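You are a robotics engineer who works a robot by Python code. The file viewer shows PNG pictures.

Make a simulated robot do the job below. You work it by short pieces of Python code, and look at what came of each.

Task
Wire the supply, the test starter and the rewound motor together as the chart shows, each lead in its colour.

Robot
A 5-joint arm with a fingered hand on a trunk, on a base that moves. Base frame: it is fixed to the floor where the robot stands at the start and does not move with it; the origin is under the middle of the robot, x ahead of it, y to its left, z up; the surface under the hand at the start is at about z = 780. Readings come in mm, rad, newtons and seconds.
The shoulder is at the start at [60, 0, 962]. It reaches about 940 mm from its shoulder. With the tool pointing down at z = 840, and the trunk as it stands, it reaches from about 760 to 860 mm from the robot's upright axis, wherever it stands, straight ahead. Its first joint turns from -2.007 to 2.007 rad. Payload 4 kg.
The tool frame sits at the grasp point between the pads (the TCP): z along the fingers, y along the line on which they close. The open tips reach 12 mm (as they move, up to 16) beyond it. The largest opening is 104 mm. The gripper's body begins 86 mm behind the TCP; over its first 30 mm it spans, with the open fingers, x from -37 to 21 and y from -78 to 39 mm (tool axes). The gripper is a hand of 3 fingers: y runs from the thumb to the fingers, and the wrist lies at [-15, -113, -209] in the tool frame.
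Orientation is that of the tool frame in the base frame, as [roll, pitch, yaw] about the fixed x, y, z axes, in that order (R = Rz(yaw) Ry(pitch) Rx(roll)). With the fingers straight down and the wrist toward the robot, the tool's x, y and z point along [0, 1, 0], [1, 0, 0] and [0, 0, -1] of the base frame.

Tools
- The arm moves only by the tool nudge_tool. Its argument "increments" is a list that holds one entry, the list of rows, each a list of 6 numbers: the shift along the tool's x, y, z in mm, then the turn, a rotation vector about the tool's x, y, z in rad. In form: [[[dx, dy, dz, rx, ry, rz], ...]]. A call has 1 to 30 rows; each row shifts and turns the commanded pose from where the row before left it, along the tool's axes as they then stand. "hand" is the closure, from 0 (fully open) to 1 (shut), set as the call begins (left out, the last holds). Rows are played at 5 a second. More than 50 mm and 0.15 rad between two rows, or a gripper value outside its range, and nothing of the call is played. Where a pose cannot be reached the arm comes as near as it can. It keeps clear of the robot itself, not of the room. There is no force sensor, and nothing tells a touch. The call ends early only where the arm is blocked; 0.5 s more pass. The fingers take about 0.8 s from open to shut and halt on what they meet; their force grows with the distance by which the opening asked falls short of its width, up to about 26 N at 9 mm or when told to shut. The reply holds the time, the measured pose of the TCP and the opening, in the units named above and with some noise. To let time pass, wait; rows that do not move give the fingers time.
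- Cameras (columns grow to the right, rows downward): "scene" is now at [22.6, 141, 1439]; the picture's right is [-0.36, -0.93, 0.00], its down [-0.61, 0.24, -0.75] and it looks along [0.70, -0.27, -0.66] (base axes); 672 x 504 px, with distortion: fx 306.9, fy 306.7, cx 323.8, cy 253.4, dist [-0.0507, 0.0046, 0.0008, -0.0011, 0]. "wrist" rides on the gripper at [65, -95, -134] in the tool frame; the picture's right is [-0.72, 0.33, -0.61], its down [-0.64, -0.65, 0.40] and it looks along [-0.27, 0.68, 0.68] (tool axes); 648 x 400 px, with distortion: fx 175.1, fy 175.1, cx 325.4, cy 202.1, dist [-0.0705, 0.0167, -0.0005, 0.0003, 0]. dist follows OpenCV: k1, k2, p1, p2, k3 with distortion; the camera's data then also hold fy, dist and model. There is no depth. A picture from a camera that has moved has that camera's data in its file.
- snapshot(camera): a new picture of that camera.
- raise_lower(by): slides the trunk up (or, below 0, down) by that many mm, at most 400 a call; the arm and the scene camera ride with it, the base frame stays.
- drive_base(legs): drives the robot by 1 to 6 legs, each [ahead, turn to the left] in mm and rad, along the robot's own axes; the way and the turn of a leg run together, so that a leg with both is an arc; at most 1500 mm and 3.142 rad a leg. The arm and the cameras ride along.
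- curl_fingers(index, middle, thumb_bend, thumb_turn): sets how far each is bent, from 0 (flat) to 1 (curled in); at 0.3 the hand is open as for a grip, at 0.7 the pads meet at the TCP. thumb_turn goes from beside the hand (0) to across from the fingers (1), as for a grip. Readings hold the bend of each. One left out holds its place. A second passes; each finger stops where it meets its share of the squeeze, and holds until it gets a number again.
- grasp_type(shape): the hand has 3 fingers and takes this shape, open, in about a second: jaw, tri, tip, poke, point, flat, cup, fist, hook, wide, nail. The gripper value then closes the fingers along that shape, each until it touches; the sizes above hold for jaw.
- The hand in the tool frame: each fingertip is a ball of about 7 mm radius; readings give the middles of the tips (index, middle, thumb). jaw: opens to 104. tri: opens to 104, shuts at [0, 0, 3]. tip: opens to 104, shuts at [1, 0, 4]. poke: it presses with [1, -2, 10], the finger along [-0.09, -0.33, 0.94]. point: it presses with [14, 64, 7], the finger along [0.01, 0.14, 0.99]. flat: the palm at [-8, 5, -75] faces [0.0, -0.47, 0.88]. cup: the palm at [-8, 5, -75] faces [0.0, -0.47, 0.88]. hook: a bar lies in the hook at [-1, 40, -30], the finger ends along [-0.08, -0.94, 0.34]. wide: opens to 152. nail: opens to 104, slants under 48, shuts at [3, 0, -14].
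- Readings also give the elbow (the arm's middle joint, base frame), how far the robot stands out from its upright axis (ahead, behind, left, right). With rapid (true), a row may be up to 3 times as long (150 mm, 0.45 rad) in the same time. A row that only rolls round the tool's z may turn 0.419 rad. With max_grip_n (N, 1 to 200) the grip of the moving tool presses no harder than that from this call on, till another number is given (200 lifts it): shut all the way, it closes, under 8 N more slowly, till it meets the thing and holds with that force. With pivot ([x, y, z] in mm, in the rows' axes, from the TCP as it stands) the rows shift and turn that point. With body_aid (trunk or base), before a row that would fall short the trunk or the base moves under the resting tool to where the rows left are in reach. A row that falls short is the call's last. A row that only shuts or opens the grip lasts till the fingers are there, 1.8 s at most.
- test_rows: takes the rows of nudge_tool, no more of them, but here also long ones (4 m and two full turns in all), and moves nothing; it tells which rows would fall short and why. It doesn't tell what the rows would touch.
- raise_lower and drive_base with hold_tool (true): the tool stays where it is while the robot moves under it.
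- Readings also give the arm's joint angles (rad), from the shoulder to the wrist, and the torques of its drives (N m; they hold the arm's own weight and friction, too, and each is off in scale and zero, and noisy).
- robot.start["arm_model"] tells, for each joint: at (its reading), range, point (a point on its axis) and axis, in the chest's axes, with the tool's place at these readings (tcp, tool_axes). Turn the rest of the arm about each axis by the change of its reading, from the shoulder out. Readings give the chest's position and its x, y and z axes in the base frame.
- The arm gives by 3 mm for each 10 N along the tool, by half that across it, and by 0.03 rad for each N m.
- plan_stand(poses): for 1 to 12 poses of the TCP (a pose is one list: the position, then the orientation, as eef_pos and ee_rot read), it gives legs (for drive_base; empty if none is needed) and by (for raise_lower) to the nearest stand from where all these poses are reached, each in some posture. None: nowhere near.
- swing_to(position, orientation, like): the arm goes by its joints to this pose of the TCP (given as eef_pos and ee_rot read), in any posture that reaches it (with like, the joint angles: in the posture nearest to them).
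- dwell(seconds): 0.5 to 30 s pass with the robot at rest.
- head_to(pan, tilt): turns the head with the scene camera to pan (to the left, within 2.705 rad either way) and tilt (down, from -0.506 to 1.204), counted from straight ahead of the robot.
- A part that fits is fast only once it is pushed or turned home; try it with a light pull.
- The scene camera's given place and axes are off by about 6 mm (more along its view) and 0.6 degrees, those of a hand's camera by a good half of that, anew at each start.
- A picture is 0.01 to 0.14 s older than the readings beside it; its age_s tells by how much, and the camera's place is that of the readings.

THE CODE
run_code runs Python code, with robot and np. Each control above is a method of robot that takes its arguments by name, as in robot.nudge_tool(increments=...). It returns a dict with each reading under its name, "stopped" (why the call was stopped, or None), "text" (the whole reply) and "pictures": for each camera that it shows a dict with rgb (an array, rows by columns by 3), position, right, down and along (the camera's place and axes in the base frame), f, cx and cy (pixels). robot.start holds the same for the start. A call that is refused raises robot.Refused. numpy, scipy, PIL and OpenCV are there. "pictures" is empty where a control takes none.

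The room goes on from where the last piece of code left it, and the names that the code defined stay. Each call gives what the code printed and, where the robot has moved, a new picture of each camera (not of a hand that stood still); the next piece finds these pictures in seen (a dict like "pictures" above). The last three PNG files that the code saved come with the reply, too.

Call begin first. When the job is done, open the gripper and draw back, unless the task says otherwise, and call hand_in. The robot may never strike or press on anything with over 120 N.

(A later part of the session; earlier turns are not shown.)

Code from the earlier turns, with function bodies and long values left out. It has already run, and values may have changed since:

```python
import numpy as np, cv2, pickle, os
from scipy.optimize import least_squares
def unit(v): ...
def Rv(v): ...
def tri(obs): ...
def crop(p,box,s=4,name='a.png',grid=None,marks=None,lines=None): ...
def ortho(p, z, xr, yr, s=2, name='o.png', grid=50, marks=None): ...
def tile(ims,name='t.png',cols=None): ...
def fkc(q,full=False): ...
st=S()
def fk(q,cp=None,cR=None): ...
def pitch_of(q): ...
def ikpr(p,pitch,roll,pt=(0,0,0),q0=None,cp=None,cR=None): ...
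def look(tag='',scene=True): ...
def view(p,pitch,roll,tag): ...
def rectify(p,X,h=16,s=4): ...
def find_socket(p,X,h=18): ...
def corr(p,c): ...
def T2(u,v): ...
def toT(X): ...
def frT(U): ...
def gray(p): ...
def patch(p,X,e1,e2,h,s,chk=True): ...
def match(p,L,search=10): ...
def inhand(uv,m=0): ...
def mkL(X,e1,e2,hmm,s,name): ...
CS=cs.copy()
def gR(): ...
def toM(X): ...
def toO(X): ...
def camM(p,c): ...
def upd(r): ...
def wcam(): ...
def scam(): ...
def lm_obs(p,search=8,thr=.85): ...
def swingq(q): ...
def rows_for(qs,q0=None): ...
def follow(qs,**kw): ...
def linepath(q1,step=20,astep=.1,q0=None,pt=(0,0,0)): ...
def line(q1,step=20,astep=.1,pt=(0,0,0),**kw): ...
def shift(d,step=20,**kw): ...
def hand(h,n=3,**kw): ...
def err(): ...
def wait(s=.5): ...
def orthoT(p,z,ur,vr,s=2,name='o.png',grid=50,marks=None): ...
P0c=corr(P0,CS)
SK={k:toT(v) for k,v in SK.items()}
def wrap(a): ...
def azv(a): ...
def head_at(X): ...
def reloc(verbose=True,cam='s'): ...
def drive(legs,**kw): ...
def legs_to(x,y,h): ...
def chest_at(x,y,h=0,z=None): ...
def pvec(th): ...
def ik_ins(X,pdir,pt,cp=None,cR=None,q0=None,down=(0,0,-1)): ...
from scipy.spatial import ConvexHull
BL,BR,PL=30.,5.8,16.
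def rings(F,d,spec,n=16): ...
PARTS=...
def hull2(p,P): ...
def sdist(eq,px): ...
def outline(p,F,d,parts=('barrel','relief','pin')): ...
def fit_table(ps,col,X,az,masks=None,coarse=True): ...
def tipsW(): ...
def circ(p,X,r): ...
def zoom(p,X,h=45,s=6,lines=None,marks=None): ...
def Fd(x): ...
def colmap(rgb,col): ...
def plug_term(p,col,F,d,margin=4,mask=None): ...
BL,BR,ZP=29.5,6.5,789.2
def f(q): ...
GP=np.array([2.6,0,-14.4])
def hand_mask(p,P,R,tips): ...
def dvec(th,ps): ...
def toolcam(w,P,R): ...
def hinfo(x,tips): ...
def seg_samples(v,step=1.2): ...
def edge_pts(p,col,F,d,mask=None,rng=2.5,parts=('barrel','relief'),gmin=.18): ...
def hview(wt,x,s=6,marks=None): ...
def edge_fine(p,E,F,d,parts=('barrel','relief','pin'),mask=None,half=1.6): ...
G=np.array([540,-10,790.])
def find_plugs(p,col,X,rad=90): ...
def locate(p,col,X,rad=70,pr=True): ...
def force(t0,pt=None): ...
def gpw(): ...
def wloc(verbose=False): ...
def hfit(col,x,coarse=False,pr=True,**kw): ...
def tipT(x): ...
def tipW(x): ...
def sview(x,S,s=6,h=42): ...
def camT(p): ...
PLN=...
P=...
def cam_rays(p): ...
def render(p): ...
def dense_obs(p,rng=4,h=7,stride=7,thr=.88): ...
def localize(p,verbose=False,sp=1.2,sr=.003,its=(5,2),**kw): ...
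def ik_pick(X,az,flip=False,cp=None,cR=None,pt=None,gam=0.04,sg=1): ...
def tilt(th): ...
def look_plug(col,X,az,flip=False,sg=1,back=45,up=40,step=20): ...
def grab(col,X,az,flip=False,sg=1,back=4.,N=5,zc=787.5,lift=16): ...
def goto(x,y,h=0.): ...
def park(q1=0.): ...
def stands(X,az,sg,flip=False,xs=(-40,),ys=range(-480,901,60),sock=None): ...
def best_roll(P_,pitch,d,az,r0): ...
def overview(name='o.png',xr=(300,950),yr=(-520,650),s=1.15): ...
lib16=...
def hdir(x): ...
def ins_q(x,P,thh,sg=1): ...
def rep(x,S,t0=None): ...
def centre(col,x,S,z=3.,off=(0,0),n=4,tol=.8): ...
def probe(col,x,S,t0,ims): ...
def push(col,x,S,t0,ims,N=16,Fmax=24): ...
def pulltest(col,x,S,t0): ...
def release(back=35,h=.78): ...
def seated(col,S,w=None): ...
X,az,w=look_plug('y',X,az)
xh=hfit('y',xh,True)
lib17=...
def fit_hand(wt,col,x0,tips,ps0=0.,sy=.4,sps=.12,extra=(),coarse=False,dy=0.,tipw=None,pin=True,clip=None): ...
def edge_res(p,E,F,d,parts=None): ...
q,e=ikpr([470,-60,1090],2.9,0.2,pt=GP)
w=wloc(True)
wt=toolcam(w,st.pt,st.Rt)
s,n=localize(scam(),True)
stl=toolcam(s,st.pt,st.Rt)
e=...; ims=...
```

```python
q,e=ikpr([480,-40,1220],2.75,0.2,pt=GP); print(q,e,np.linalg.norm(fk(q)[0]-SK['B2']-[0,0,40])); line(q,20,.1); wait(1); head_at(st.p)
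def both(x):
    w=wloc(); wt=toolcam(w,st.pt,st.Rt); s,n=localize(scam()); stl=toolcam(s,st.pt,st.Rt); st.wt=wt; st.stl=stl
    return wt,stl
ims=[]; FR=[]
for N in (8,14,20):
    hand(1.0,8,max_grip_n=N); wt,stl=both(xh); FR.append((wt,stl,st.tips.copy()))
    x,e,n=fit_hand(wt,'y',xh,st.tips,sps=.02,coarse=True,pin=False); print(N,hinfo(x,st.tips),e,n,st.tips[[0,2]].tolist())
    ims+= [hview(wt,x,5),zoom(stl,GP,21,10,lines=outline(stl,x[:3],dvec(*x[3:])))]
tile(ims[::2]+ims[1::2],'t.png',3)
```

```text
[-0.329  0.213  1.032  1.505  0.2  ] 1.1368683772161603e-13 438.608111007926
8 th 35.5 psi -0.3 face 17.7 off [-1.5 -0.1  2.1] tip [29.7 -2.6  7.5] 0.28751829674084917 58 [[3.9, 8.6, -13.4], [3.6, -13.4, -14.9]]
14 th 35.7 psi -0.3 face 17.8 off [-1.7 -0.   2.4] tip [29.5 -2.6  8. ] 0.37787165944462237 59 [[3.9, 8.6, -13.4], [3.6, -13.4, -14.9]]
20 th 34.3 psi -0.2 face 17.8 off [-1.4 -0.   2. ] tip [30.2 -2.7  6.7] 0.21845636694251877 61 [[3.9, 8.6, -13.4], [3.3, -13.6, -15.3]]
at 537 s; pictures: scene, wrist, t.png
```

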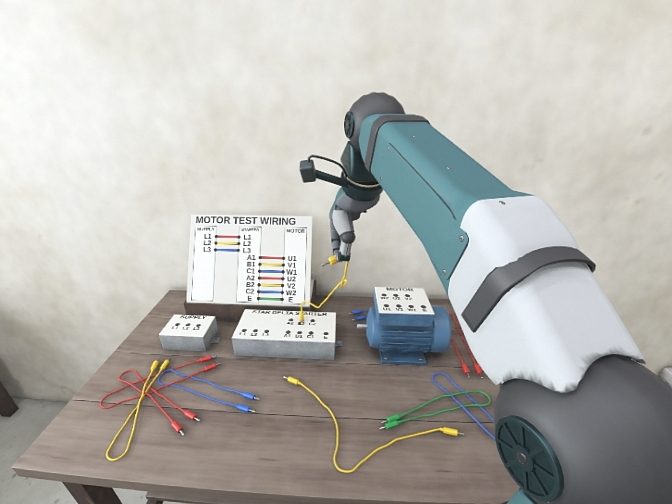

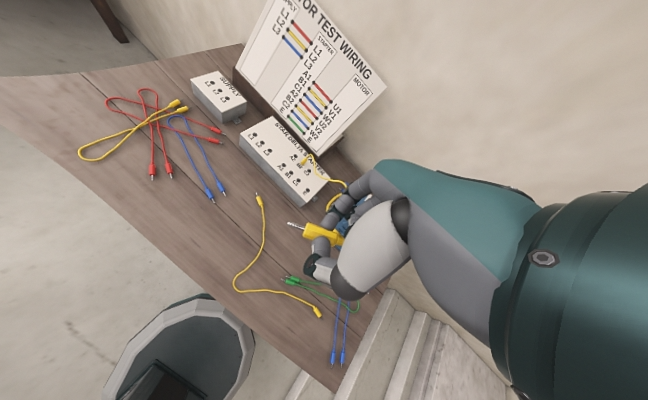

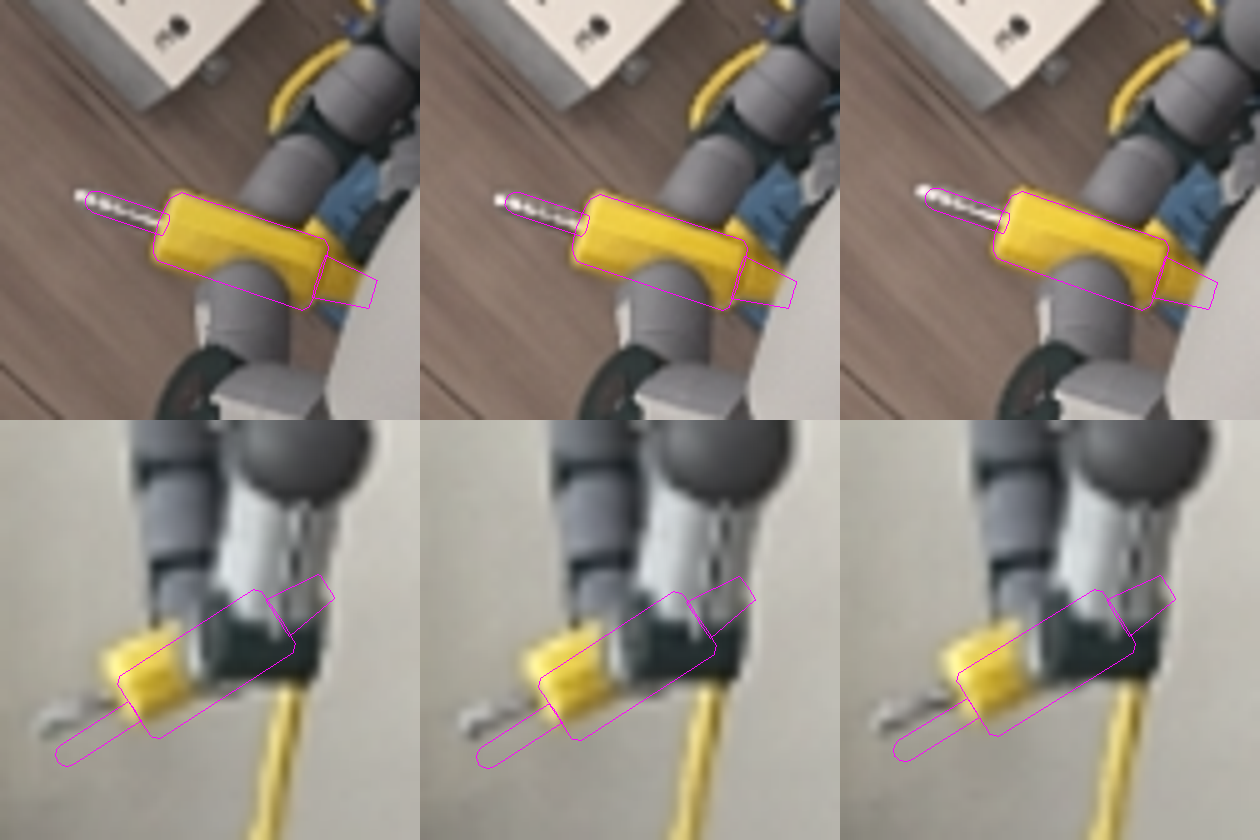

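```python
lib18 = r'''
YB=-1.0    # plug axis lies this far from the middle of the tips along y
def stereo_fit(wt,stl,bg,col,x0,tips,sg=1,pr=True):
    mid=(tips[0]+tips[2])/2
    x,e,n=fit_hand(wt,col,x0,tips,sps=.01,ps0=x0[4],dy=YB,coarse=False,pin=False); Ew=st.E[0]
    d=dvec(x[3],x[4]); sgp=(x[:3]-mid)@d; c=x[:3]-d*sgp
    nrm=unit(np.cross(d,c-wt['position']))
    def turned(a):
        dd=Rv(nrm*a)@d; th=np.arctan2(dd[2],dd[0]); return np.r_[c+dd*sgp,x[3]+wrap(th-x[3]),np.arcsin(dd[1])]
    P=np.concatenate([rings(t[:3],dvec(t[3],t[4]),[(11-sgp,BR+2),(PL+3,4)]) for t in (turned(-.3),x,turned(.3))]); v,eq=hull2(stl,P)
    x0_,y0_=(v.min(0)-3).astype(int); x1_,y1_=(v.max(0)+4).astype(int); xs,ys=np.meshgrid(np.arange(x0_,x1_),np.arange(y0_,y1_)); px=np.c_[xs.ravel(),ys.ravel()]
    px=px[sdist(eq,px)<1.5]
    for a,b,r in ((tips[2],tips[2]+[0,-22,-6],11.5),(tips[2]+[0,-22,-6],tips[2]+[0,-26,-40],12),(tips[0],tips[0]+[0,20,-5],10),(tips[0]+[0,20,-5],tips[0]+[0,35,-25],11)):
        px=px[sdist(ConvexHull(np.concatenate([circ(stl,a,r),circ(stl,b,r)])).equations,px)>0]
    I=stl['rgb'][px[:,1],px[:,0]].astype(float); B=bg[px[:,1],px[:,0]].astype(float)
    sub=np.array([[a,b] for a in (-.3,.3) for b in (-.3,.3)]); pxs=(px[:,None]+sub).reshape(-1,2)
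    def model(x):
        dd=dvec(x[3],x[4]); cov=lambda k:(1/(1+np.exp(np.clip(sdist(hull2(stl,rings(x[:3],dd,PARTS[k]))[1],pxs)/.3,-30,30)))).reshape(-1,4).mean(1)
        cb=cov('barrel'); cp=cov('pin')*(1-cb); M=np.zeros_like(I)
        for k in range(3):
            A=np.c_[B[:,k]*(1-cb-cp),cb,cp]; M[:,k]=A@np.linalg.lstsq(A,I[:,k],rcond=None)[0]
        return M
    def g(x):
        dd=dvec(x[3],x[4]); cc=x[:3]+dd*((mid-x[:3])@dd); r=edge_res(wt,Ew,x[:3],dd)/.35; r=np.sign(r)*np.sqrt(np.log1p(r*r))
        s=(model(x)-I)/14; q=(s*s).sum(1); s=s*np.sqrt(np.log1p(q/4)*4/(q+1e-9))[:,None]
        return np.r_[r,s.ravel()*.7,(cc[1]-mid[1]-YB)/.7*2]
    starts=sorted([turned(a) for a in np.arange(-.36,.37,.06)],key=lambda t:(g(t)**2).sum()); s=least_squares(g,starts[0],x_scale=[1,1,1,.05,.05],max_nfev=30); x=s.x
    st.sres=np.sqrt(((model(x)-I)**2).mean())
    if pr: print('stereo',hinfo(x,tips),'res %.1f'%st.sres,len(px))
    return x
def inspect(col,x,az=None,r=470,z=1130,ims=None,sg=1):
    sh=st.cp+st.cR@np.array([60,0,0]); P=np.r_[(sh+azv(az)*r)[:2],z]
    q,e=ikpr(P,2.85,0.2 if sg==1 else -0.3,pt=GP); assert e<1; xd=fk(q)[1][:,0]
    q0,e=ikpr(P-sg*xd*45+[0,0,25],2.85,q[4],pt=GP); assert e<1
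    line(q0,25,.11); head_at(P); wait(); bg=scam()['rgb']; line(q,15); wait(1)
    w=wloc(); wt=toolcam(w,st.pt,st.Rt); s,n=localize(scam()); stl=toolcam(s,st.pt,st.Rt); st.wt=wt
    x,e,n_=fit_hand(wt,col,x,st.tips,sps=.01,ps0=x[4],dy=YB,coarse=True,pin=False)
    x=stereo_fit(wt,stl,bg,col,x,st.tips,sg); mid=(st.tips[0]+st.tips[2])/2; d=dvec(x[3],x[4])
    st.ycen=(x[:3]+d*((mid-x[:3])@d))[1]; st.ps=x[4]; st.insp=(wt,stl,bg,st.tips.copy(),x.copy()); print(' landmarks',st.nl,n)
    if ims is not None: ims+=[hview(wt,x,4),zoom(stl,GP,21,8,lines=outline(stl,x[:3],d))]
    return x
def hfit(col,x,coarse=False,pr=True,**kw):
    w=wloc(); wt=toolcam(w,st.pt,st.Rt); mid=(st.tips[0]+st.tips[2])/2
    if st.ps is None: a=dict(sps=.01,ps0=0.,dy=YB,pin=False)
    else: a=dict(sps=.005,ps0=st.ps,dy=st.ycen-mid[1],sy=.15,pin=False)
    a.update(kw); x,e,n=fit_hand(wt,col,x,st.tips,coarse=coarse,**a)
    if pr: print(hinfo(x,st.tips),round(e,2),n,'w',st.w)
    st.wt=wt; st.fe=e; st.fn=n; return x
'''
open('lib18.py','w').write(lib18); exec(lib18); st.ps=None
hand(1.0,2,max_grip_n=10)
ims=[]; xh=inspect('y',xh,0.33,ims=ims); xh=inspect('y',xh,0.25,z=1200,ims=ims); tile(ims)
```

```text
stereo th 22.5 psi -6.0 face 18.2 off [-0.6 -0.5  1.2] tip [33.8 -6.8  0.5] res 44.0 239
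 landmarks 290 242
stereo th 27.1 psi -4.0 face 18.3 off [-0.7 -0.9  1.2] tip [31.9 -5.7  2.6] res 21.7 271
 landmarks 272 246
at 550 s; pictures: scene, wrist, t.png
```

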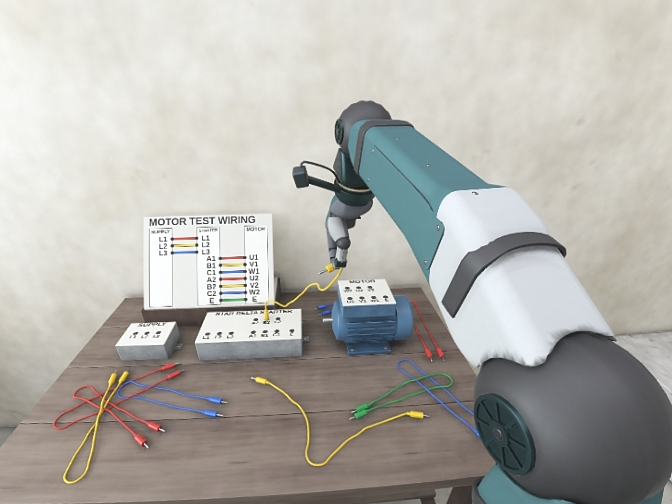

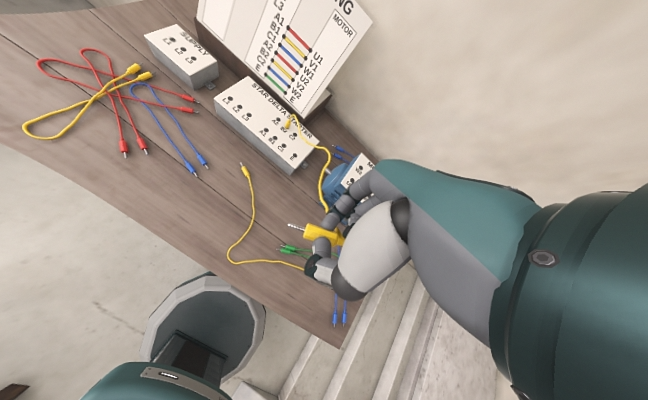

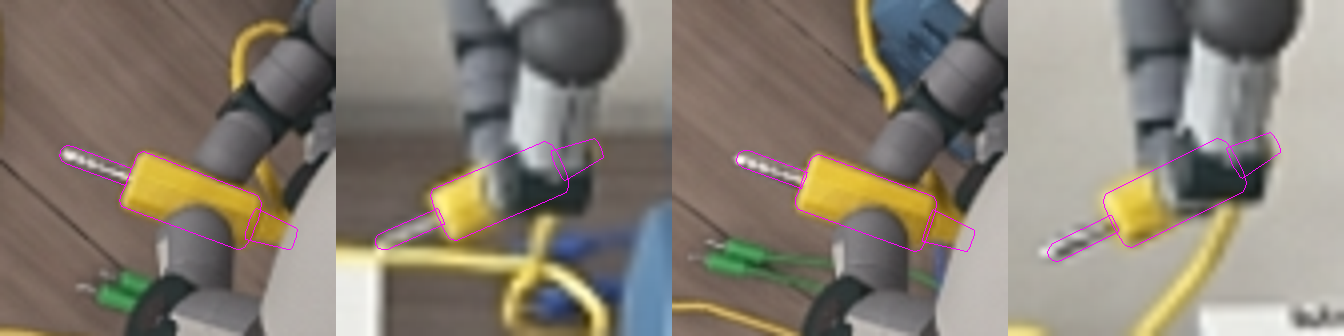

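```python
S_=SK['V2']; thh=25
q=ins_q(xh,[600,-200,1030],thh); line(q,20,.1); wait(); xh=hfit('y',xh,True)
q=ins_q(xh,S_+[0,0,22],thh); line(q,15); wait(); xh=hfit('y',xh); rep(xh,S_)
xh=centre('y',xh,S_,z=4); sview(xh,S_,8).save('a.png')
```

```text
th 22.9 psi -4.0 face 17.3 off [-0.6 -0.4  1.3] tip [33.3 -5.6  0.7] 0.27 61 w 5.2
th 17.3 psi -4.0 face 17.2 off [-0.8 -0.4  2.3] tip [34.1 -5.6 -1.3] 0.19 60 w 5.2
 tip [-0.7  1.9 21.4] dir [-0.15  0.03] th 17 F None w 5.2 nl 365 fit 0.19/60
 tip [1.2 0.1 4.5] dir [-0.15  0.03] th 17 F None w 5.2 nl 284 fit 0.21/59
 tip [0.5 0.2 4.4] dir [-0.14  0.02] th 18 F None w 5.2 nl 281 fit 0.22/58
at 562 s; pictures: scene, wrist, a.png
```

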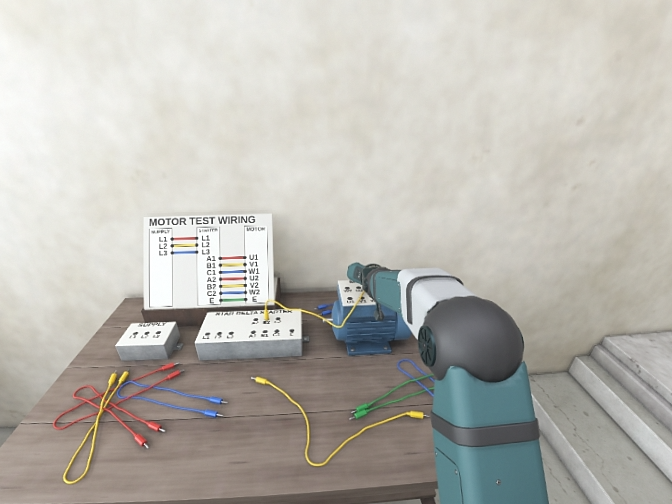

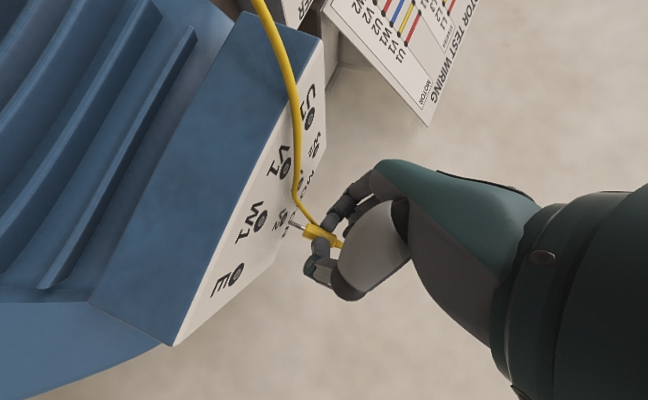

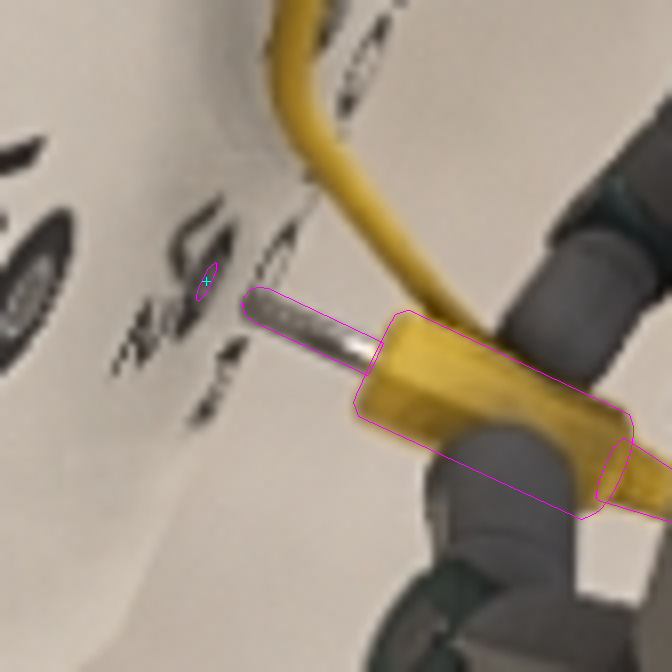

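```python
ims=[]; t0=st.tau.copy(); xh,inn=probe('y',xh,S_,t0,ims); print('in',inn)
if inn:
    xh,ok=push('y',xh,S_,t0,ims); print('home',ok)
tile(ims)
```

```text
tip [0.8 0.2 2.2] dir [-0.14  0.02] th 18 F [-0.4  0.   0.3] w 5.2 nl 264 fit 0.21/58
 tip [0.8 0.4 0.2] dir [-0.14  0.02] th 18 F [ 0.3 -0.2  0.2] w 5.2 nl 257 fit 0.21/58
 tip [ 0.7  0.4 -0.9] dir [-0.14  0.02] th 18 F [ 0.5 -0.3  0. ] w 5.2 nl 251 fit 0.22/58
 tip [ 0.6  0.6 -2.8] dir [-0.14  0.02] th 18 F [-0.1 -0.2  0.2] w 5.2 nl 238 fit 0.22/58
 tip [-0.3  0.6 -3.2] dir [-0.17  0.05] th 16 F [ 0.7 -0.   2.5] w 5.2 nl 226 fit 0.23/57
in False
at 564 s; pictures: scene, wrist, t.png
```

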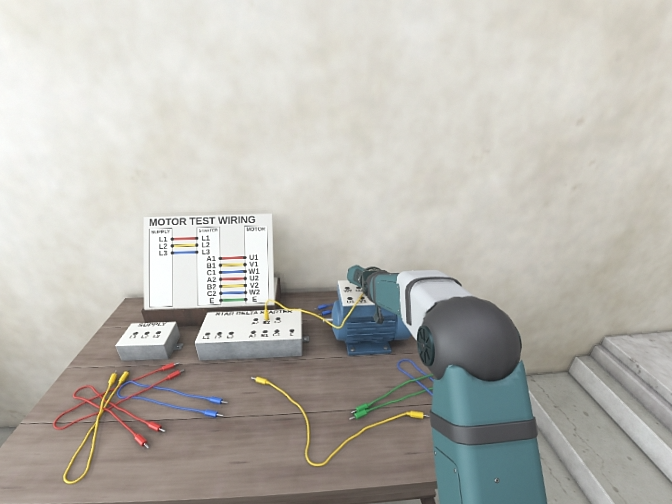

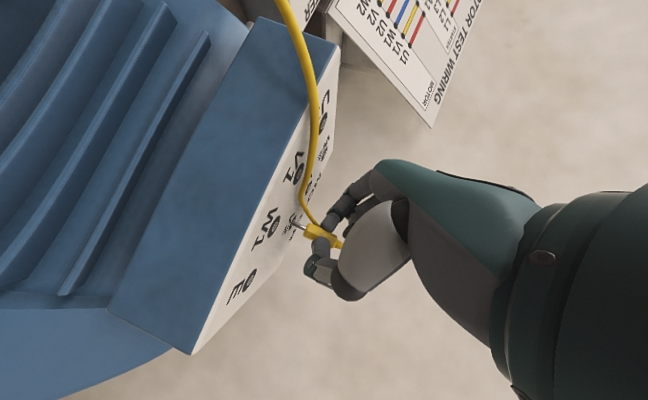

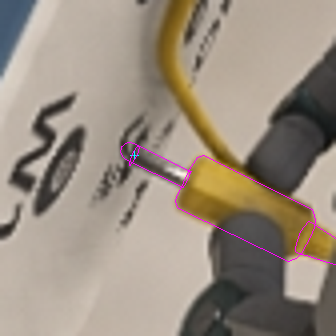

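```python
ims=[]
for dl in ([-2.5,.7,-1],[-2,.5,-1]):
    shift(dl); xh=hfit('y',xh,pr=False); rep(xh,S_,t0); ims.append(sview(xh,S_,6))
tile(ims)
```

```text
tip [-1.9  0.6 -4.7] dir [-0.16  0.04] th 17 F [ 3.4 -0.5  2.5] w 4.6 nl 211 fit 0.22/55
 tip [-1.6  0.4 -5.9] dir [-0.1  -0.01] th 21 F [4.5 0.3 2.9] w 4.1 nl 201 fit 0.19/58
at 565 s; pictures: scene, wrist, t.png
```

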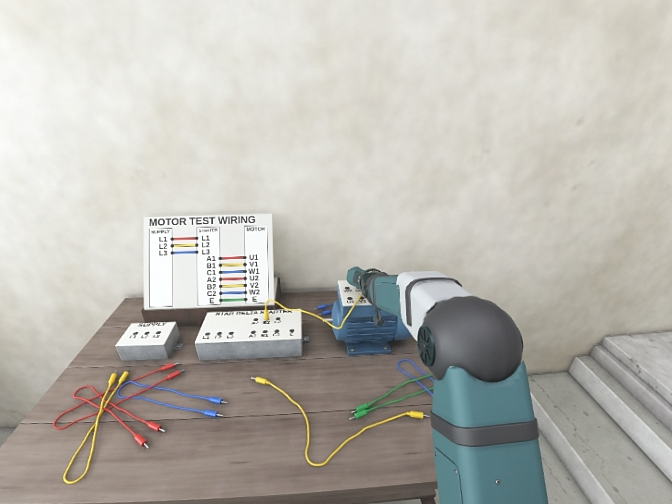

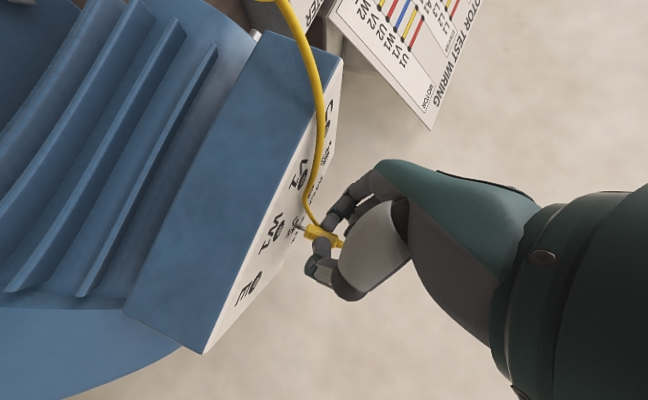

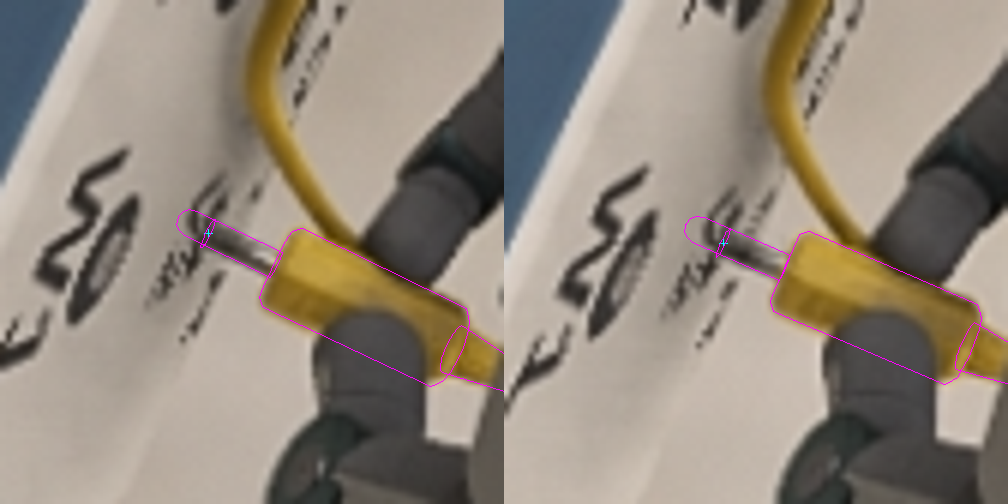

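```python
def gripW(x):
    mid=(st.tips[0]+st.tips[2])/2; d=dvec(x[3],x[4]); return st.pt+st.Rt@(x[:3]+d*((mid-x[:3])@d))
def push(col,x,S,t0,ims,N=16,Fmax=25):
    hand(1.0,2,max_grip_n=N); x=hfit(col,x,pr=False)
    for i in range(16):
        T=tipW(x)-S; lat=(S-gripW(x))[:2]; nl=np.linalg.norm(lat)
        lat=lat*min(.7,2.5/max(nl,1e-6)) if nl>1.2 else lat*0
        shift([lat[0],lat[1],-1.2 if nl>4 else -2.5]); x=hfit(col,x,pr=False); T=rep(x,S,t0); F=force(t0)
        if T[2]<-15.2 or F[2]>Fmax or st.w<1.5: break
    ok=T[2]<-15.2
    if ok and F[2]<16:
        shift([0,0,-min(4,(17-F[2])*.6)]); x=hfit(col,x,pr=False); rep(x,S,t0)
    ims.append(sview(x,S,4)); return x,ok
ims=[]; xh,ok=push('y',xh,S_,t0,ims); print('home',ok)
if ok: print('holds',pulltest('y',xh,S_,t0))
tile(ims)
```

```text
tip [-3.5 -0.3 -6.6] dir [-0.1  -0.01] th 21 F [ 3.5 -0.7  2.4] w 3.8 nl 178 fit 0.15/55
 tip [-0.2 -0.5 -8.8] dir [-0.03 -0.07] th 26 F [5.7 1.  4.1] w 3.6 nl 191 fit 0.20/56
 tip [ -3.2  -0.8 -10.2] dir [-0.09 -0.01] th 21 F [4.4 2.  5.9] w 3.3 nl 169 fit 0.21/55
 tip [ -3.8  -0.7 -10.3] dir [-0.09 -0.01] th 21 F [5.7 1.7 8.6] w 3.3 nl 168 fit 0.17/55
 tip [ -2.9  -0.6 -11.9] dir [-0.09 -0.01] th 21 F [4.9 1.6 9.4] w 3.3 nl 162 fit 0.16/51
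 tip [ -2.8  -0.6 -12.5] dir [-0.09 -0.01] th 21 F [ 5.1  1.4 11.8] w 3.5 nl 163 fit 0.12/49
 tip [ -2.5  -0.8 -15.3] dir [-0.09 -0.01] th 21 F [ 4.5  1.3 10.2] w 3.5 nl 170 fit 0.18/50
 tip [ -2.8  -0.5 -16.5] dir [-0.1  0. ] th 20 F [ 4.8  0.9 15.2] w 3.5 nl 168 fit 0.24/49
home True
 tip [ -3.7  -0.5 -15.8] dir [-0.13  0.01] th 19 F [ 4.2  1.9 -2.6] w 3.6 nl 167 fit 0.19/51
holds True
at 575 s; pictures: scene, wrist, t.png
```

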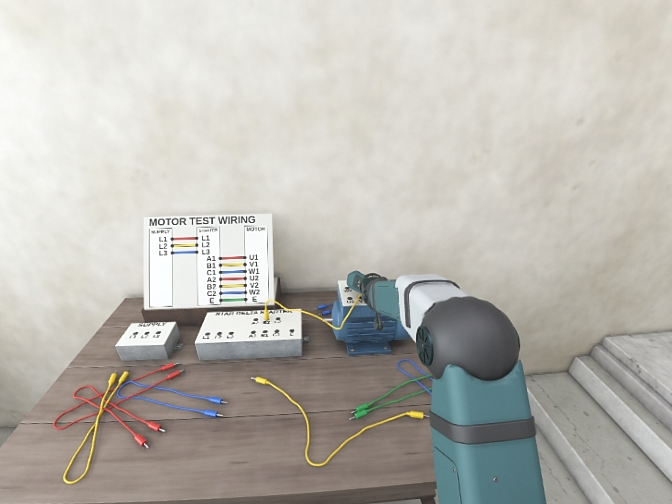

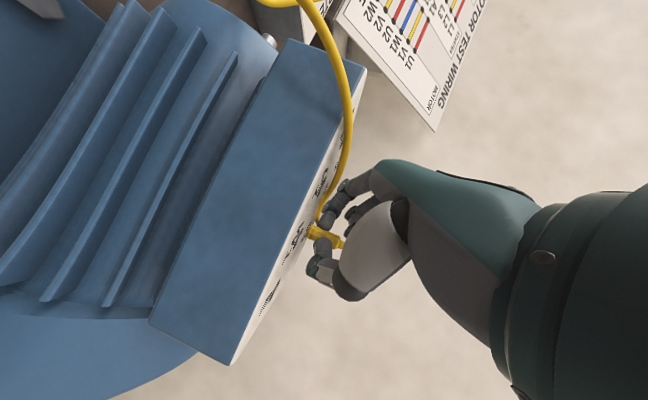

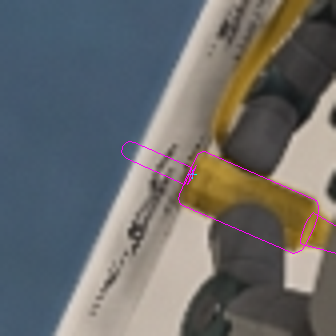

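```python
release(); st.ps=None; shift([-35,5,15],10); wait(); dz,im=seated('y',S_); print('gap',dz)
shift([-60,0,50],20); q,e=ikpr([600,-220,1100],2.6,0); line(q,25,.12); wait(); w=wloc(); tile([im,crop(w,(150,60,420,330),2.5,None)])
park(0.9); head_at([650,-50,820]); wait(); s=scam(); crop(s,(200,130,520,330),4,'a.png')
```

```text
gap -0.6057398238278873
at 590 s; pictures: scene, wrist, t.png, a.png
```

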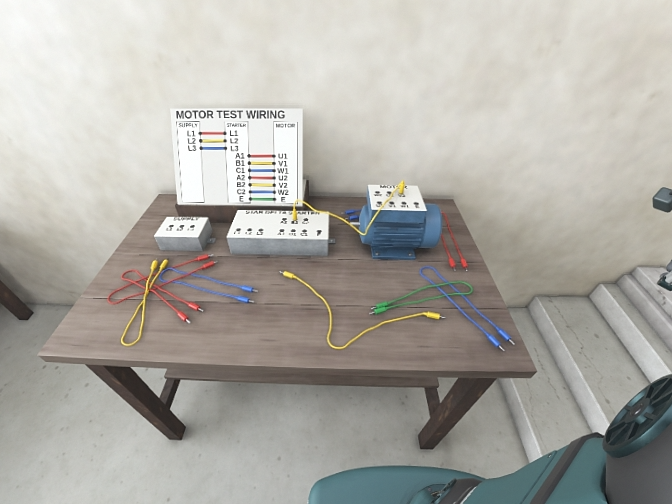

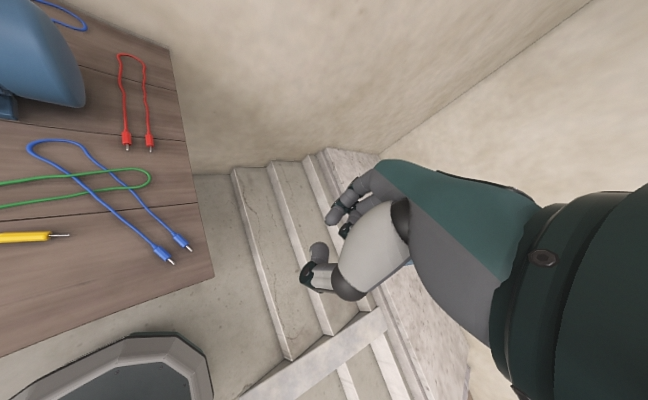

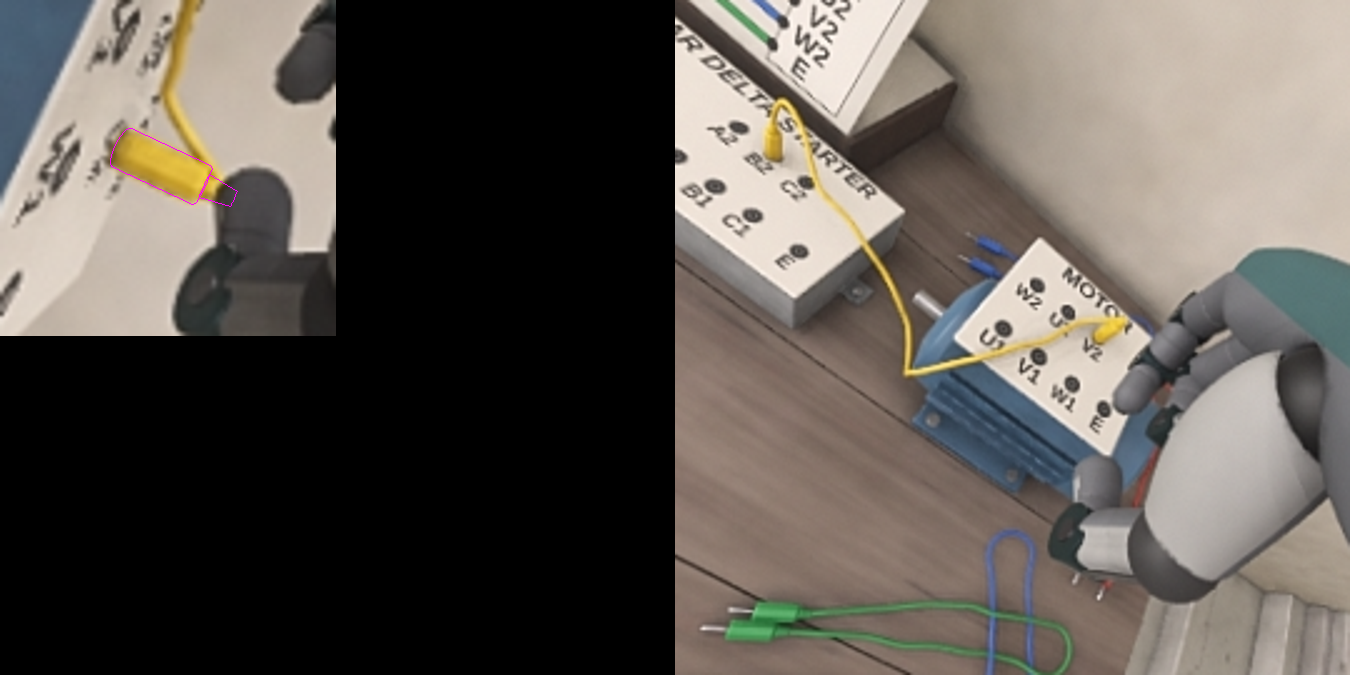

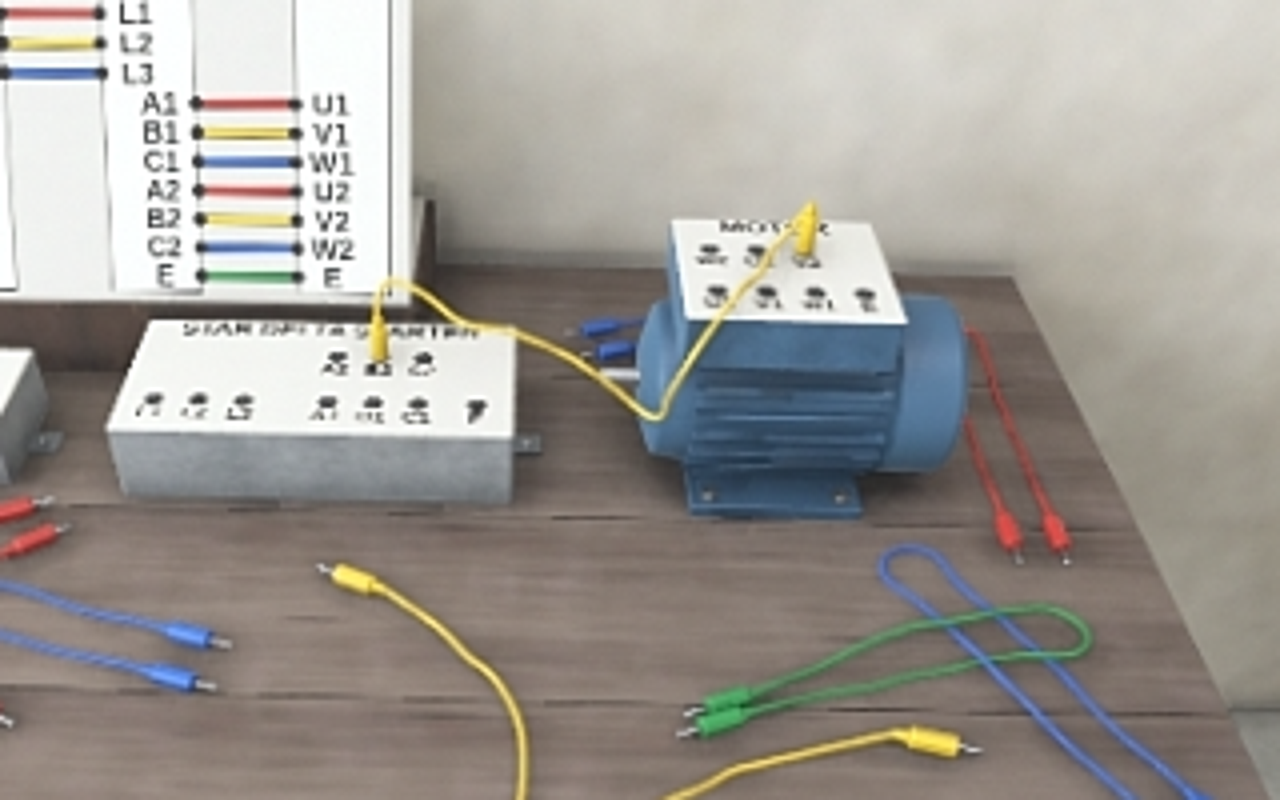

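```python
Pa=camT(P0c); Pb=camM(seen['scene'],CS)
print('shelf',tri([(Pa,(179,384)),(Pb,(166,371))]))
q,e=ikpr([740,-170,1100],2.45,0.0); print(q,e); swingq(q); wait(); wa=wloc(True)
q,e=ikpr([770,-60,1060],2.4,0.2); print(q,e); line(q); wait(); wb=wloc(True)
tile([ortho(p,786,(640,1020),(-420,100),1.5,None) for p in (wa,wb)],'t.png')
for p in (wa,wb): print(find_plugs(p,'b',np.array([880,-110,ZP]),70))
```

```text
shelf (array([528.113, 600.258, 261.275]), [array([ 0. , -0.3]), array([-0.1,  0.3])])
[-0.052  0.81   0.479  1.161  0.   ] 2.5579538487363607e-13
loc n [402   0 234 108] res 0.13 dpos [ 0.6 -0.4 -1. ] drot [ 0.7 -1.   1.4]
[-0.185  1.029  0.215  1.156  0.2  ] 0.37733763696326894
loc n [576   4 327  98] res 0.13 dpos [-0.7 -1.2 -0.5] drot [-0.3 -1.4 -0.6]
[(array([ 897.333, -108.   ,  789.2  ]), np.float64(1.9198621771937625), np.float64(0.9350273609161377)), (array([ 863.333, -119.333,  789.2  ]), np.float64(1.9198621771937625), np.float64(0.9125160574913025))]
[(array([ 897.333, -108.   ,  789.2  ]), np.float64(1.9198621771937625), np.float64(0.9661876559257507)), (array([ 864. , -120. ,  789.2]), np.float64(1.9198621771937625), np.float64(0.8728368878364563))]
at 596 s; pictures: scene, wrist, t.png
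```

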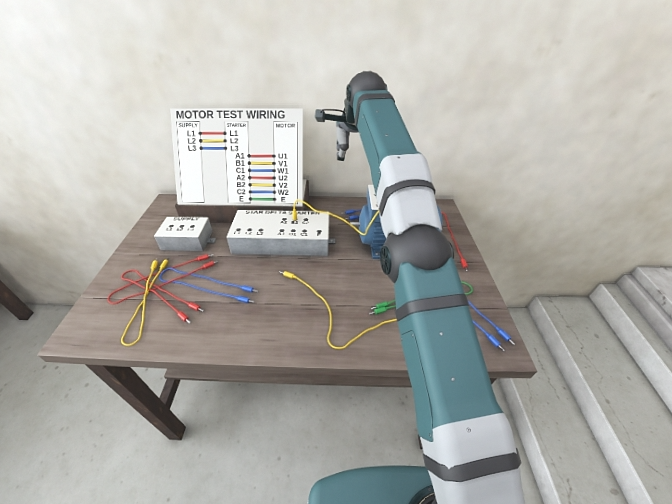

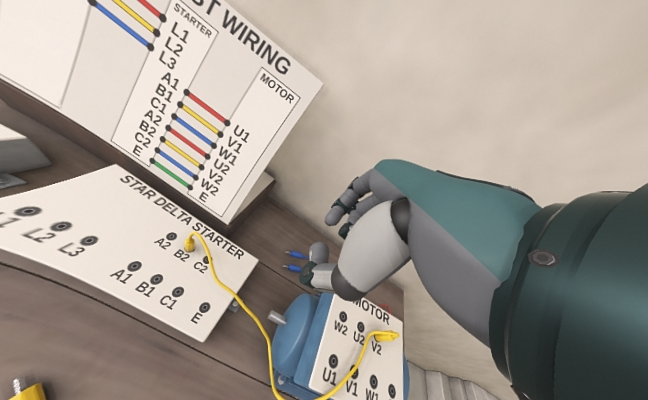

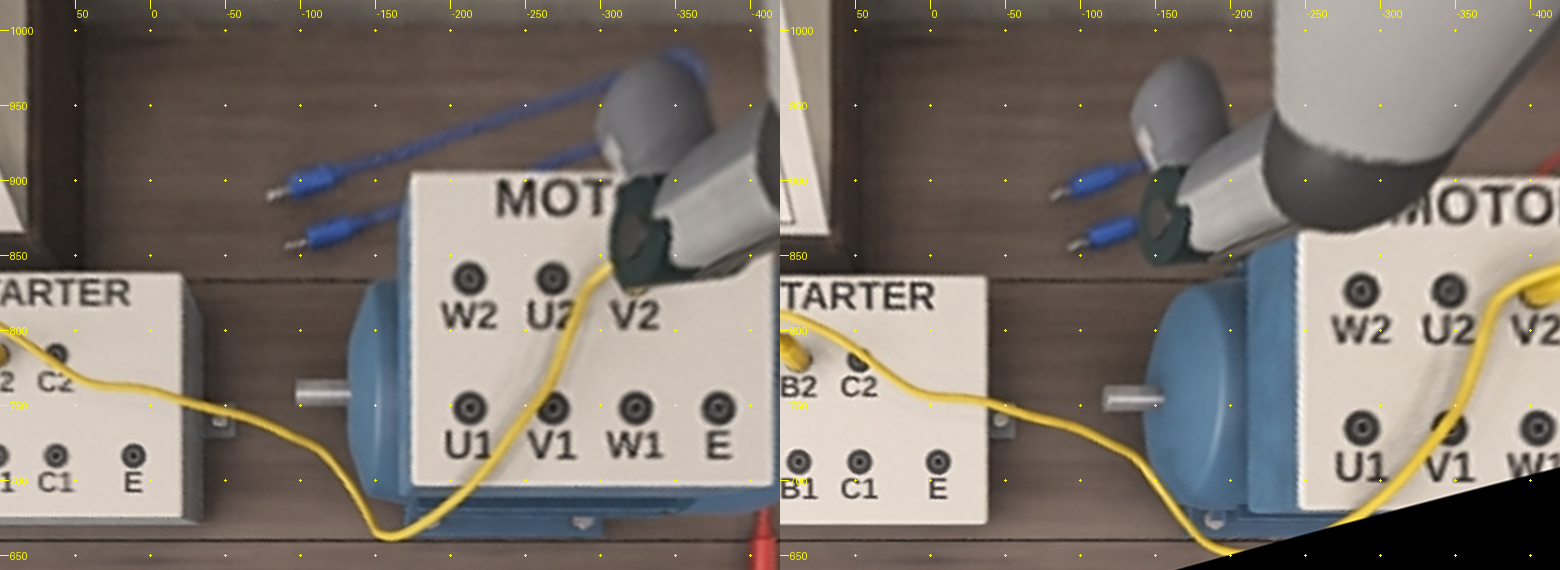

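```python
lib19 = r'''
_W=np.array([-15,-113,-209.]); _a=np.array([0,.6,.8])
HS=[('wrist',_W,52),('w1',_W+35*_a,48),('w2',_W+70*_a,44),('flange',_W+95*_a,42),('palm1',(-8,-35,-105),29),('palm2',(-8,-5,-88),24),('palm3',(-6,25,-70),22),('palm4',(-5,45,-56),20),
 ('thenar',(2,-38,-75),22),('thenar2',(2,-40,-52),17),('thIP',(2.5,-39,-21),9),('iPIP',(2,52,-30),9),('iDIP',(2,35,-17),8),('mPIP',(-9,38,-38),9),('mDIP',(-9,8,-35),9),('cam',(69,-104,-143),23),('brk',(40,-95,-155),12)]
HSN=[h[0] for h in HS]+['fa%d'%i for i in range(4)]+['elbow','ua0','ua1']; HSP=np.array([h[1] for h in HS],float); HSR=np.r_[[h[2] for h in HS],50,54,58,66,72,66,66]
BOX={'starter':((670,-35,700),(809,262,852.4)),'supply':((680,353,700),(779,492,841.7)),'tbox':((676,-298,900),(804,-151,957.3)),'stand':((825,45,700),(1003,480,857)),'table':((313,-514,745),(1003,640,782)),'wall':((1012,-2000,0),(1100,2000,3000)),'foot':((660,-302,700),(820,-170,795))}
FILLED={'B2':'y','V2':'y'}
def boxd(P,lo,hi):
    d=np.maximum(np.array(lo)-P,P-np.array(hi)); return np.linalg.norm(np.maximum(d,0),axis=1)+np.minimum(d.max(1),0)
def cyld(P,c,r,y0,y1):
    d=np.c_[np.hypot(P[:,0]-c[0],P[:,2]-c[1])-r,np.maximum(y0-P[:,1],P[:,1]-y1)]; return np.linalg.norm(np.maximum(d,0),axis=1)+np.minimum(d.max(1),0)
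def clear(q,cp=None,cR=None,n=3,skip=()):
    cp=st.cp if cp is None else cp; cR=st.cR if cR is None else cR
    p,R,pts,ax=fkc(q,True); P=np.r_[p+HSP@R.T,[pts[3]+(pts[2]-pts[3])*t for t in (.2,.4,.6,.8,1)],[pts[2]+(pts[1]-pts[2])*t for t in (.3,.6)]]@cR.T+cp
    D={k:boxd(P,*b) for k,b in BOX.items()}; D['table'][10:15]=99
    D['motor']=cyld(P,(740,852),72,-352,-126); D['shaft']=cyld(P,(740,852),8,-130,-92)
    C=PLN['chart']; L=(P-C['o'])@np.array([C['e1'],C['e2'],np.cross(C['e1'],C['e2'])]).T; D['chart']=boxd(L,(-178,-203,-15),(126,220,0))
    for k in FILLED:
        s=SK[k]; z=np.clip(P[:,2],s[2],s[2]+36); D['plug'+k]=np.linalg.norm(P-np.c_[np.tile(s[:2],(len(P),1)),z],axis=1)-np.where(z>s[2]+30,3.5,6.5)
    out=sorted([(float((d-HSR)[i]),HSN[i],k) for k,d in D.items() if k not in skip for i in [int((d-HSR).argmin())]])
    return [(round(a),b,c) for a,b,c in out[:n]]
def pathclear(qs,**kw): return min((clear(q,n=1,**kw)[0] for q in qs))
'''
open('lib19.py','w').write(lib19); exec(lib19)
Xa,aza,e=locate(wb,'b',[897,-108,ZP],25); Xb,azb,e=locate(wa,'b',[863,-119,ZP],25)
for bx in (60,120):
  for by in (-200,-120,-60,0,60,120):
    cp,cR=chest_at(bx,by,z=965)
    q,th,e=ik_pick(np.r_[Xa[:2],789],aza,cp=cp,cR=cR); print(bx,by,'tilt',tilt(th).round(),'e',round(e),q.round(2),clear(q,cp,cR))
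```

```text
plug [ 897.5 -109. ] 108.7 rms 0.063 others []
plug [ 863.8 -120.2] 107.7 rms 0.056 others []
60 -200 tilt -10.0 e 0 [-0.11  1.1   0.87  0.47 -0.28] [(-26, 'w1', 'tbox'), (-5, 'w2', 'motor'), (25, 'thenar2', 'table')]
60 -120 tilt -15.0 e 0 [-0.01  1.07  0.94  0.4  -0.4 ] [(-12, 'w1', 'tbox'), (-7, 'w2', 'motor'), (19, 'cam', 'starter')]
60 -60 tilt -19.0 e 0 [ 0.07  1.06  0.96  0.37 -0.5 ] [(-7, 'w2', 'motor'), (-2, 'w1', 'tbox'), (11, 'cam', 'starter')]
60 0 tilt -23.0 e 0 [ 0.14  1.07  0.96  0.33 -0.59] [(-4, 'w2', 'motor'), (1, 'cam', 'starter'), (10, 'w1', 'tbox')]
60 60 tilt -28.0 e 0 [ 0.21  1.09  0.93  0.3  -0.69] [(-8, 'cam', 'starter'), (2, 'w2', 'motor'), (20, 'w2', 'tbox')]
60 120 tilt -33.0 e 0 [ 0.28  1.13  0.88  0.27 -0.79] [(-19, 'cam', 'starter'), (8, 'flange', 'motor'), (20, 'thenar2', 'table')]
120 -200 tilt -10.0 e 0 [-0.11  0.89  1.28  0.27 -0.27] [(-27, 'w1', 'tbox'), (-5, 'w2', 'motor'), (26, 'thenar2', 'table')]
120 -120 tilt -15.0 e 0 [-0.01  0.86  1.33  0.22 -0.4 ] [(-13, 'w1', 'tbox'), (-7, 'w2', 'motor'), (19, 'cam', 'starter')]
120 -60 tilt -19.0 e 0 [ 0.07  0.86  1.35  0.18 -0.5 ] [(-6, 'w2', 'motor'), (-1, 'w1', 'tbox'), (10, 'cam', 'starter')]
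120 0 tilt -24.0 e 0 [ 0.15  0.87  1.34  0.14 -0.61] [(-3, 'w2', 'motor'), (0, 'cam', 'starter'), (11, 'w1', 'tbox')]
120 60 tilt -29.0 e 0 [ 0.22  0.89  1.33  0.1  -0.71] [(-10, 'cam', 'starter'), (3, 'w2', 'motor'), (22, 'thenar2', 'table')]
120 120 tilt -34.0 e 0 [ 0.3   0.92  1.29  0.05 -0.82] [(-22, 'cam', 'starter'), (10, 'flange', 'motor'), (20, 'thenar2', 'table')]
at 596 s; pictures: none, as the robot has not moved
```

```python
GT=np.array([0.4,-0.6,3.0])
for bx in (110,):
  for by in (-120,-60,0,60):
    for daz in (0,-8,-16):
      cp,cR=chest_at(bx,by,z=965)
      q,th,e=ik_pick(np.r_[(Xa+azv(aza)*3)[:2],790],aza+np.radians(daz),cp=cp,cR=cR,pt=GT,gam=0); 
      q2,th2,e2=ik_pick(np.r_[900,-58,789],aza+np.radians(daz),cp=cp,cR=cR)
      print(bx,by,daz,'tilt',tilt(th).round(),'e',round(e),clear(q,cp,cR),'| then',tilt(th2).round(),clear(q2,cp,cR,2))
```

```text
110 -120 0 tilt -14.0 e 0 [(-2, 'w1', 'tbox'), (12, 'w2', 'motor'), (41, 'cam', 'starter')] | then -12.0 [(21, 'w1', 'motor'), (22, 'cam', 'starter')]
110 -120 -8 tilt -8.0 e 0 [(-7, 'w1', 'tbox'), (13, 'w2', 'motor'), (45, 'thenar2', 'table')] | then -5.0 [(19, 'w1', 'motor'), (23, 'wrist', 'tbox')]
110 -120 -16 tilt -2.0 e 0 [(-12, 'w1', 'tbox'), (12, 'flange', 'motor'), (46, 'thenar2', 'table')] | then 1.0 [(15, 'w1', 'motor'), (19, 'wrist', 'tbox')]
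110 -60 0 tilt -18.0 e 0 [(8, 'w1', 'tbox'), (13, 'w2', 'motor'), (33, 'cam', 'starter')] | then -16.0 [(15, 'cam', 'starter'), (25, 'thenar2', 'table')]
110 -60 -8 tilt -11.0 e 0 [(3, 'w1', 'tbox'), (15, 'flange', 'motor'), (44, 'cam', 'starter')] | then -9.0 [(26, 'thenar2', 'table'), (26, 'cam', 'starter')]
110 -60 -16 tilt -5.0 e 0 [(-2, 'w1', 'tbox'), (14, 'flange', 'motor'), (46, 'thenar2', 'table')] | then -3.0 [(23, 'w2', 'motor'), (26, 'thenar2', 'table')]
110 0 0 tilt -22.0 e 0 [(15, 'w2', 'motor'), (20, 'w1', 'tbox'), (25, 'cam', 'starter')] | then -20.0 [(8, 'cam', 'starter'), (24, 'thenar2', 'table')]
110 0 -8 tilt -15.0 e 0 [(14, 'w1', 'tbox'), (17, 'flange', 'motor'), (38, 'cam', 'starter')] | then -13.0 [(20, 'cam', 'starter'), (25, 'thenar2', 'table')]
110 0 -16 tilt -9.0 e 0 [(8, 'w1', 'tbox'), (16, 'flange', 'motor'), (45, 'thenar2', 'table')] | then -7.0 [(26, 'thenar2', 'table'), (27, 'flange', 'starter')]
110 60 0 tilt -26.0 e 0 [(15, 'cam', 'starter'), (19, 'flange', 'motor'), (31, 'w2', 'tbox')] | then -24.0 [(-1, 'cam', 'starter'), (23, 'thenar2', 'table')]
110 60 -8 tilt -19.0 e 0 [(20, 'flange', 'motor'), (25, 'w1', 'tbox'), (31, 'cam', 'starter')] | then -17.0 [(13, 'cam', 'starter'), (24, 'cam', 'plugB2')]
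110 60 -16 tilt -12.0 e 0 [(18, 'w1', 'tbox'), (19, 'flange', 'motor'), (43, 'cam', 'starter')] | then -10.0 [(24, 'flange', 'starter'), (25, 'thenar2', 'table')]
at 596 s; pictures: none, as the robot has not moved
```

```python
q,e=ikpr([560,-200,1120],2.5,0); line(q,30); park(0.0)
goto(-20,20); drive([[110-st.base[0],-st.base[2]]]); head_at([800,50,880]); reloc()
upd(robot.grasp_type(shape='tip')); hand(.77,4,max_grip_n=8); print(st.w)
azp=aza+np.radians(-8); G=np.r_[(Xa+azv(aza)*3)[:2],790]
def qT(P): 
    q,th,e=ik_pick(P,azp,pt=GT,gam=0.02); assert e<1,(q,e); return q
q,e=ikpr([740,-60,1080],2.4,-0.3); swingq(q)
P=linepath(qT(G+[-20,25,170]),20); print(pathclear(P)); follow(P)
P=linepath(qT(G+[0,10,60]),12); print(pathclear(P)); follow(P); wait(); w=wloc(True); print(st.pt-fk(st.qc)[0],clear(st.qc))
```

```text
Traceback (most recent call last):
  File "code75", line 2, in <module>
    q,e=ikpr([560,-200,1120],2.5,0); line(q,30); park(0.0)
                                     ~~~~^^^^^^
RuntimeError: path unreachable t=0.11 e=15.3 [-0.172  1.085  0.055  1.271  0.178]
at 596 s; pictures: none, as the robot has not moved
```

```python
park(0.0)
goto(-20,20); drive([[110-st.base[0],-st.base[2]]]); head_at([800,50,880]); reloc()
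upd(robot.grasp_type(shape='tip')); hand(.77,4,max_grip_n=8); print(st.w)
azp=aza+np.radians(-8); G=np.r_[(Xa+azv(aza)*3)[:2],790]
def qT(P): 
    q,th,e=ik_pick(P,azp,pt=GT,gam=0.02); assert e<1,(q,e); return q
q,e=ikpr([740,-60,1080],2.4,-0.3); swingq(q)
P=linepath(qT(G+[-20,25,170]),20); print(pathclear(P)); follow(P)
P=linepath(qT(G+[0,10,60]),12); print(pathclear(P)); follow(P); wait(); w=wloc(True); print(st.pt-fk(st.qc)[0],clear(st.qc))
```

```text
base [-15.842  19.626  -0.026] G [-0.2  0.5] -0.0006
reloc n 79 res 0.06 G [0.1 0.5] -0.0003 base [108.174  14.973  -0.007]
23.2
(73, 'thIP', 'tbox')
(36, 'flange', 'tbox')
loc n [ 30   0 190   0] res 0.86 dpos [-0.7 -0.2  1.6] drot [-1.1  1.2 -1. ]
[-1.685 -0.571  1.164] [(36, 'flange', 'tbox'), (47, 'thIP', 'motor'), (54, 'palm4', 'wall')]
at 622 s; pictures: scene, wrist
```

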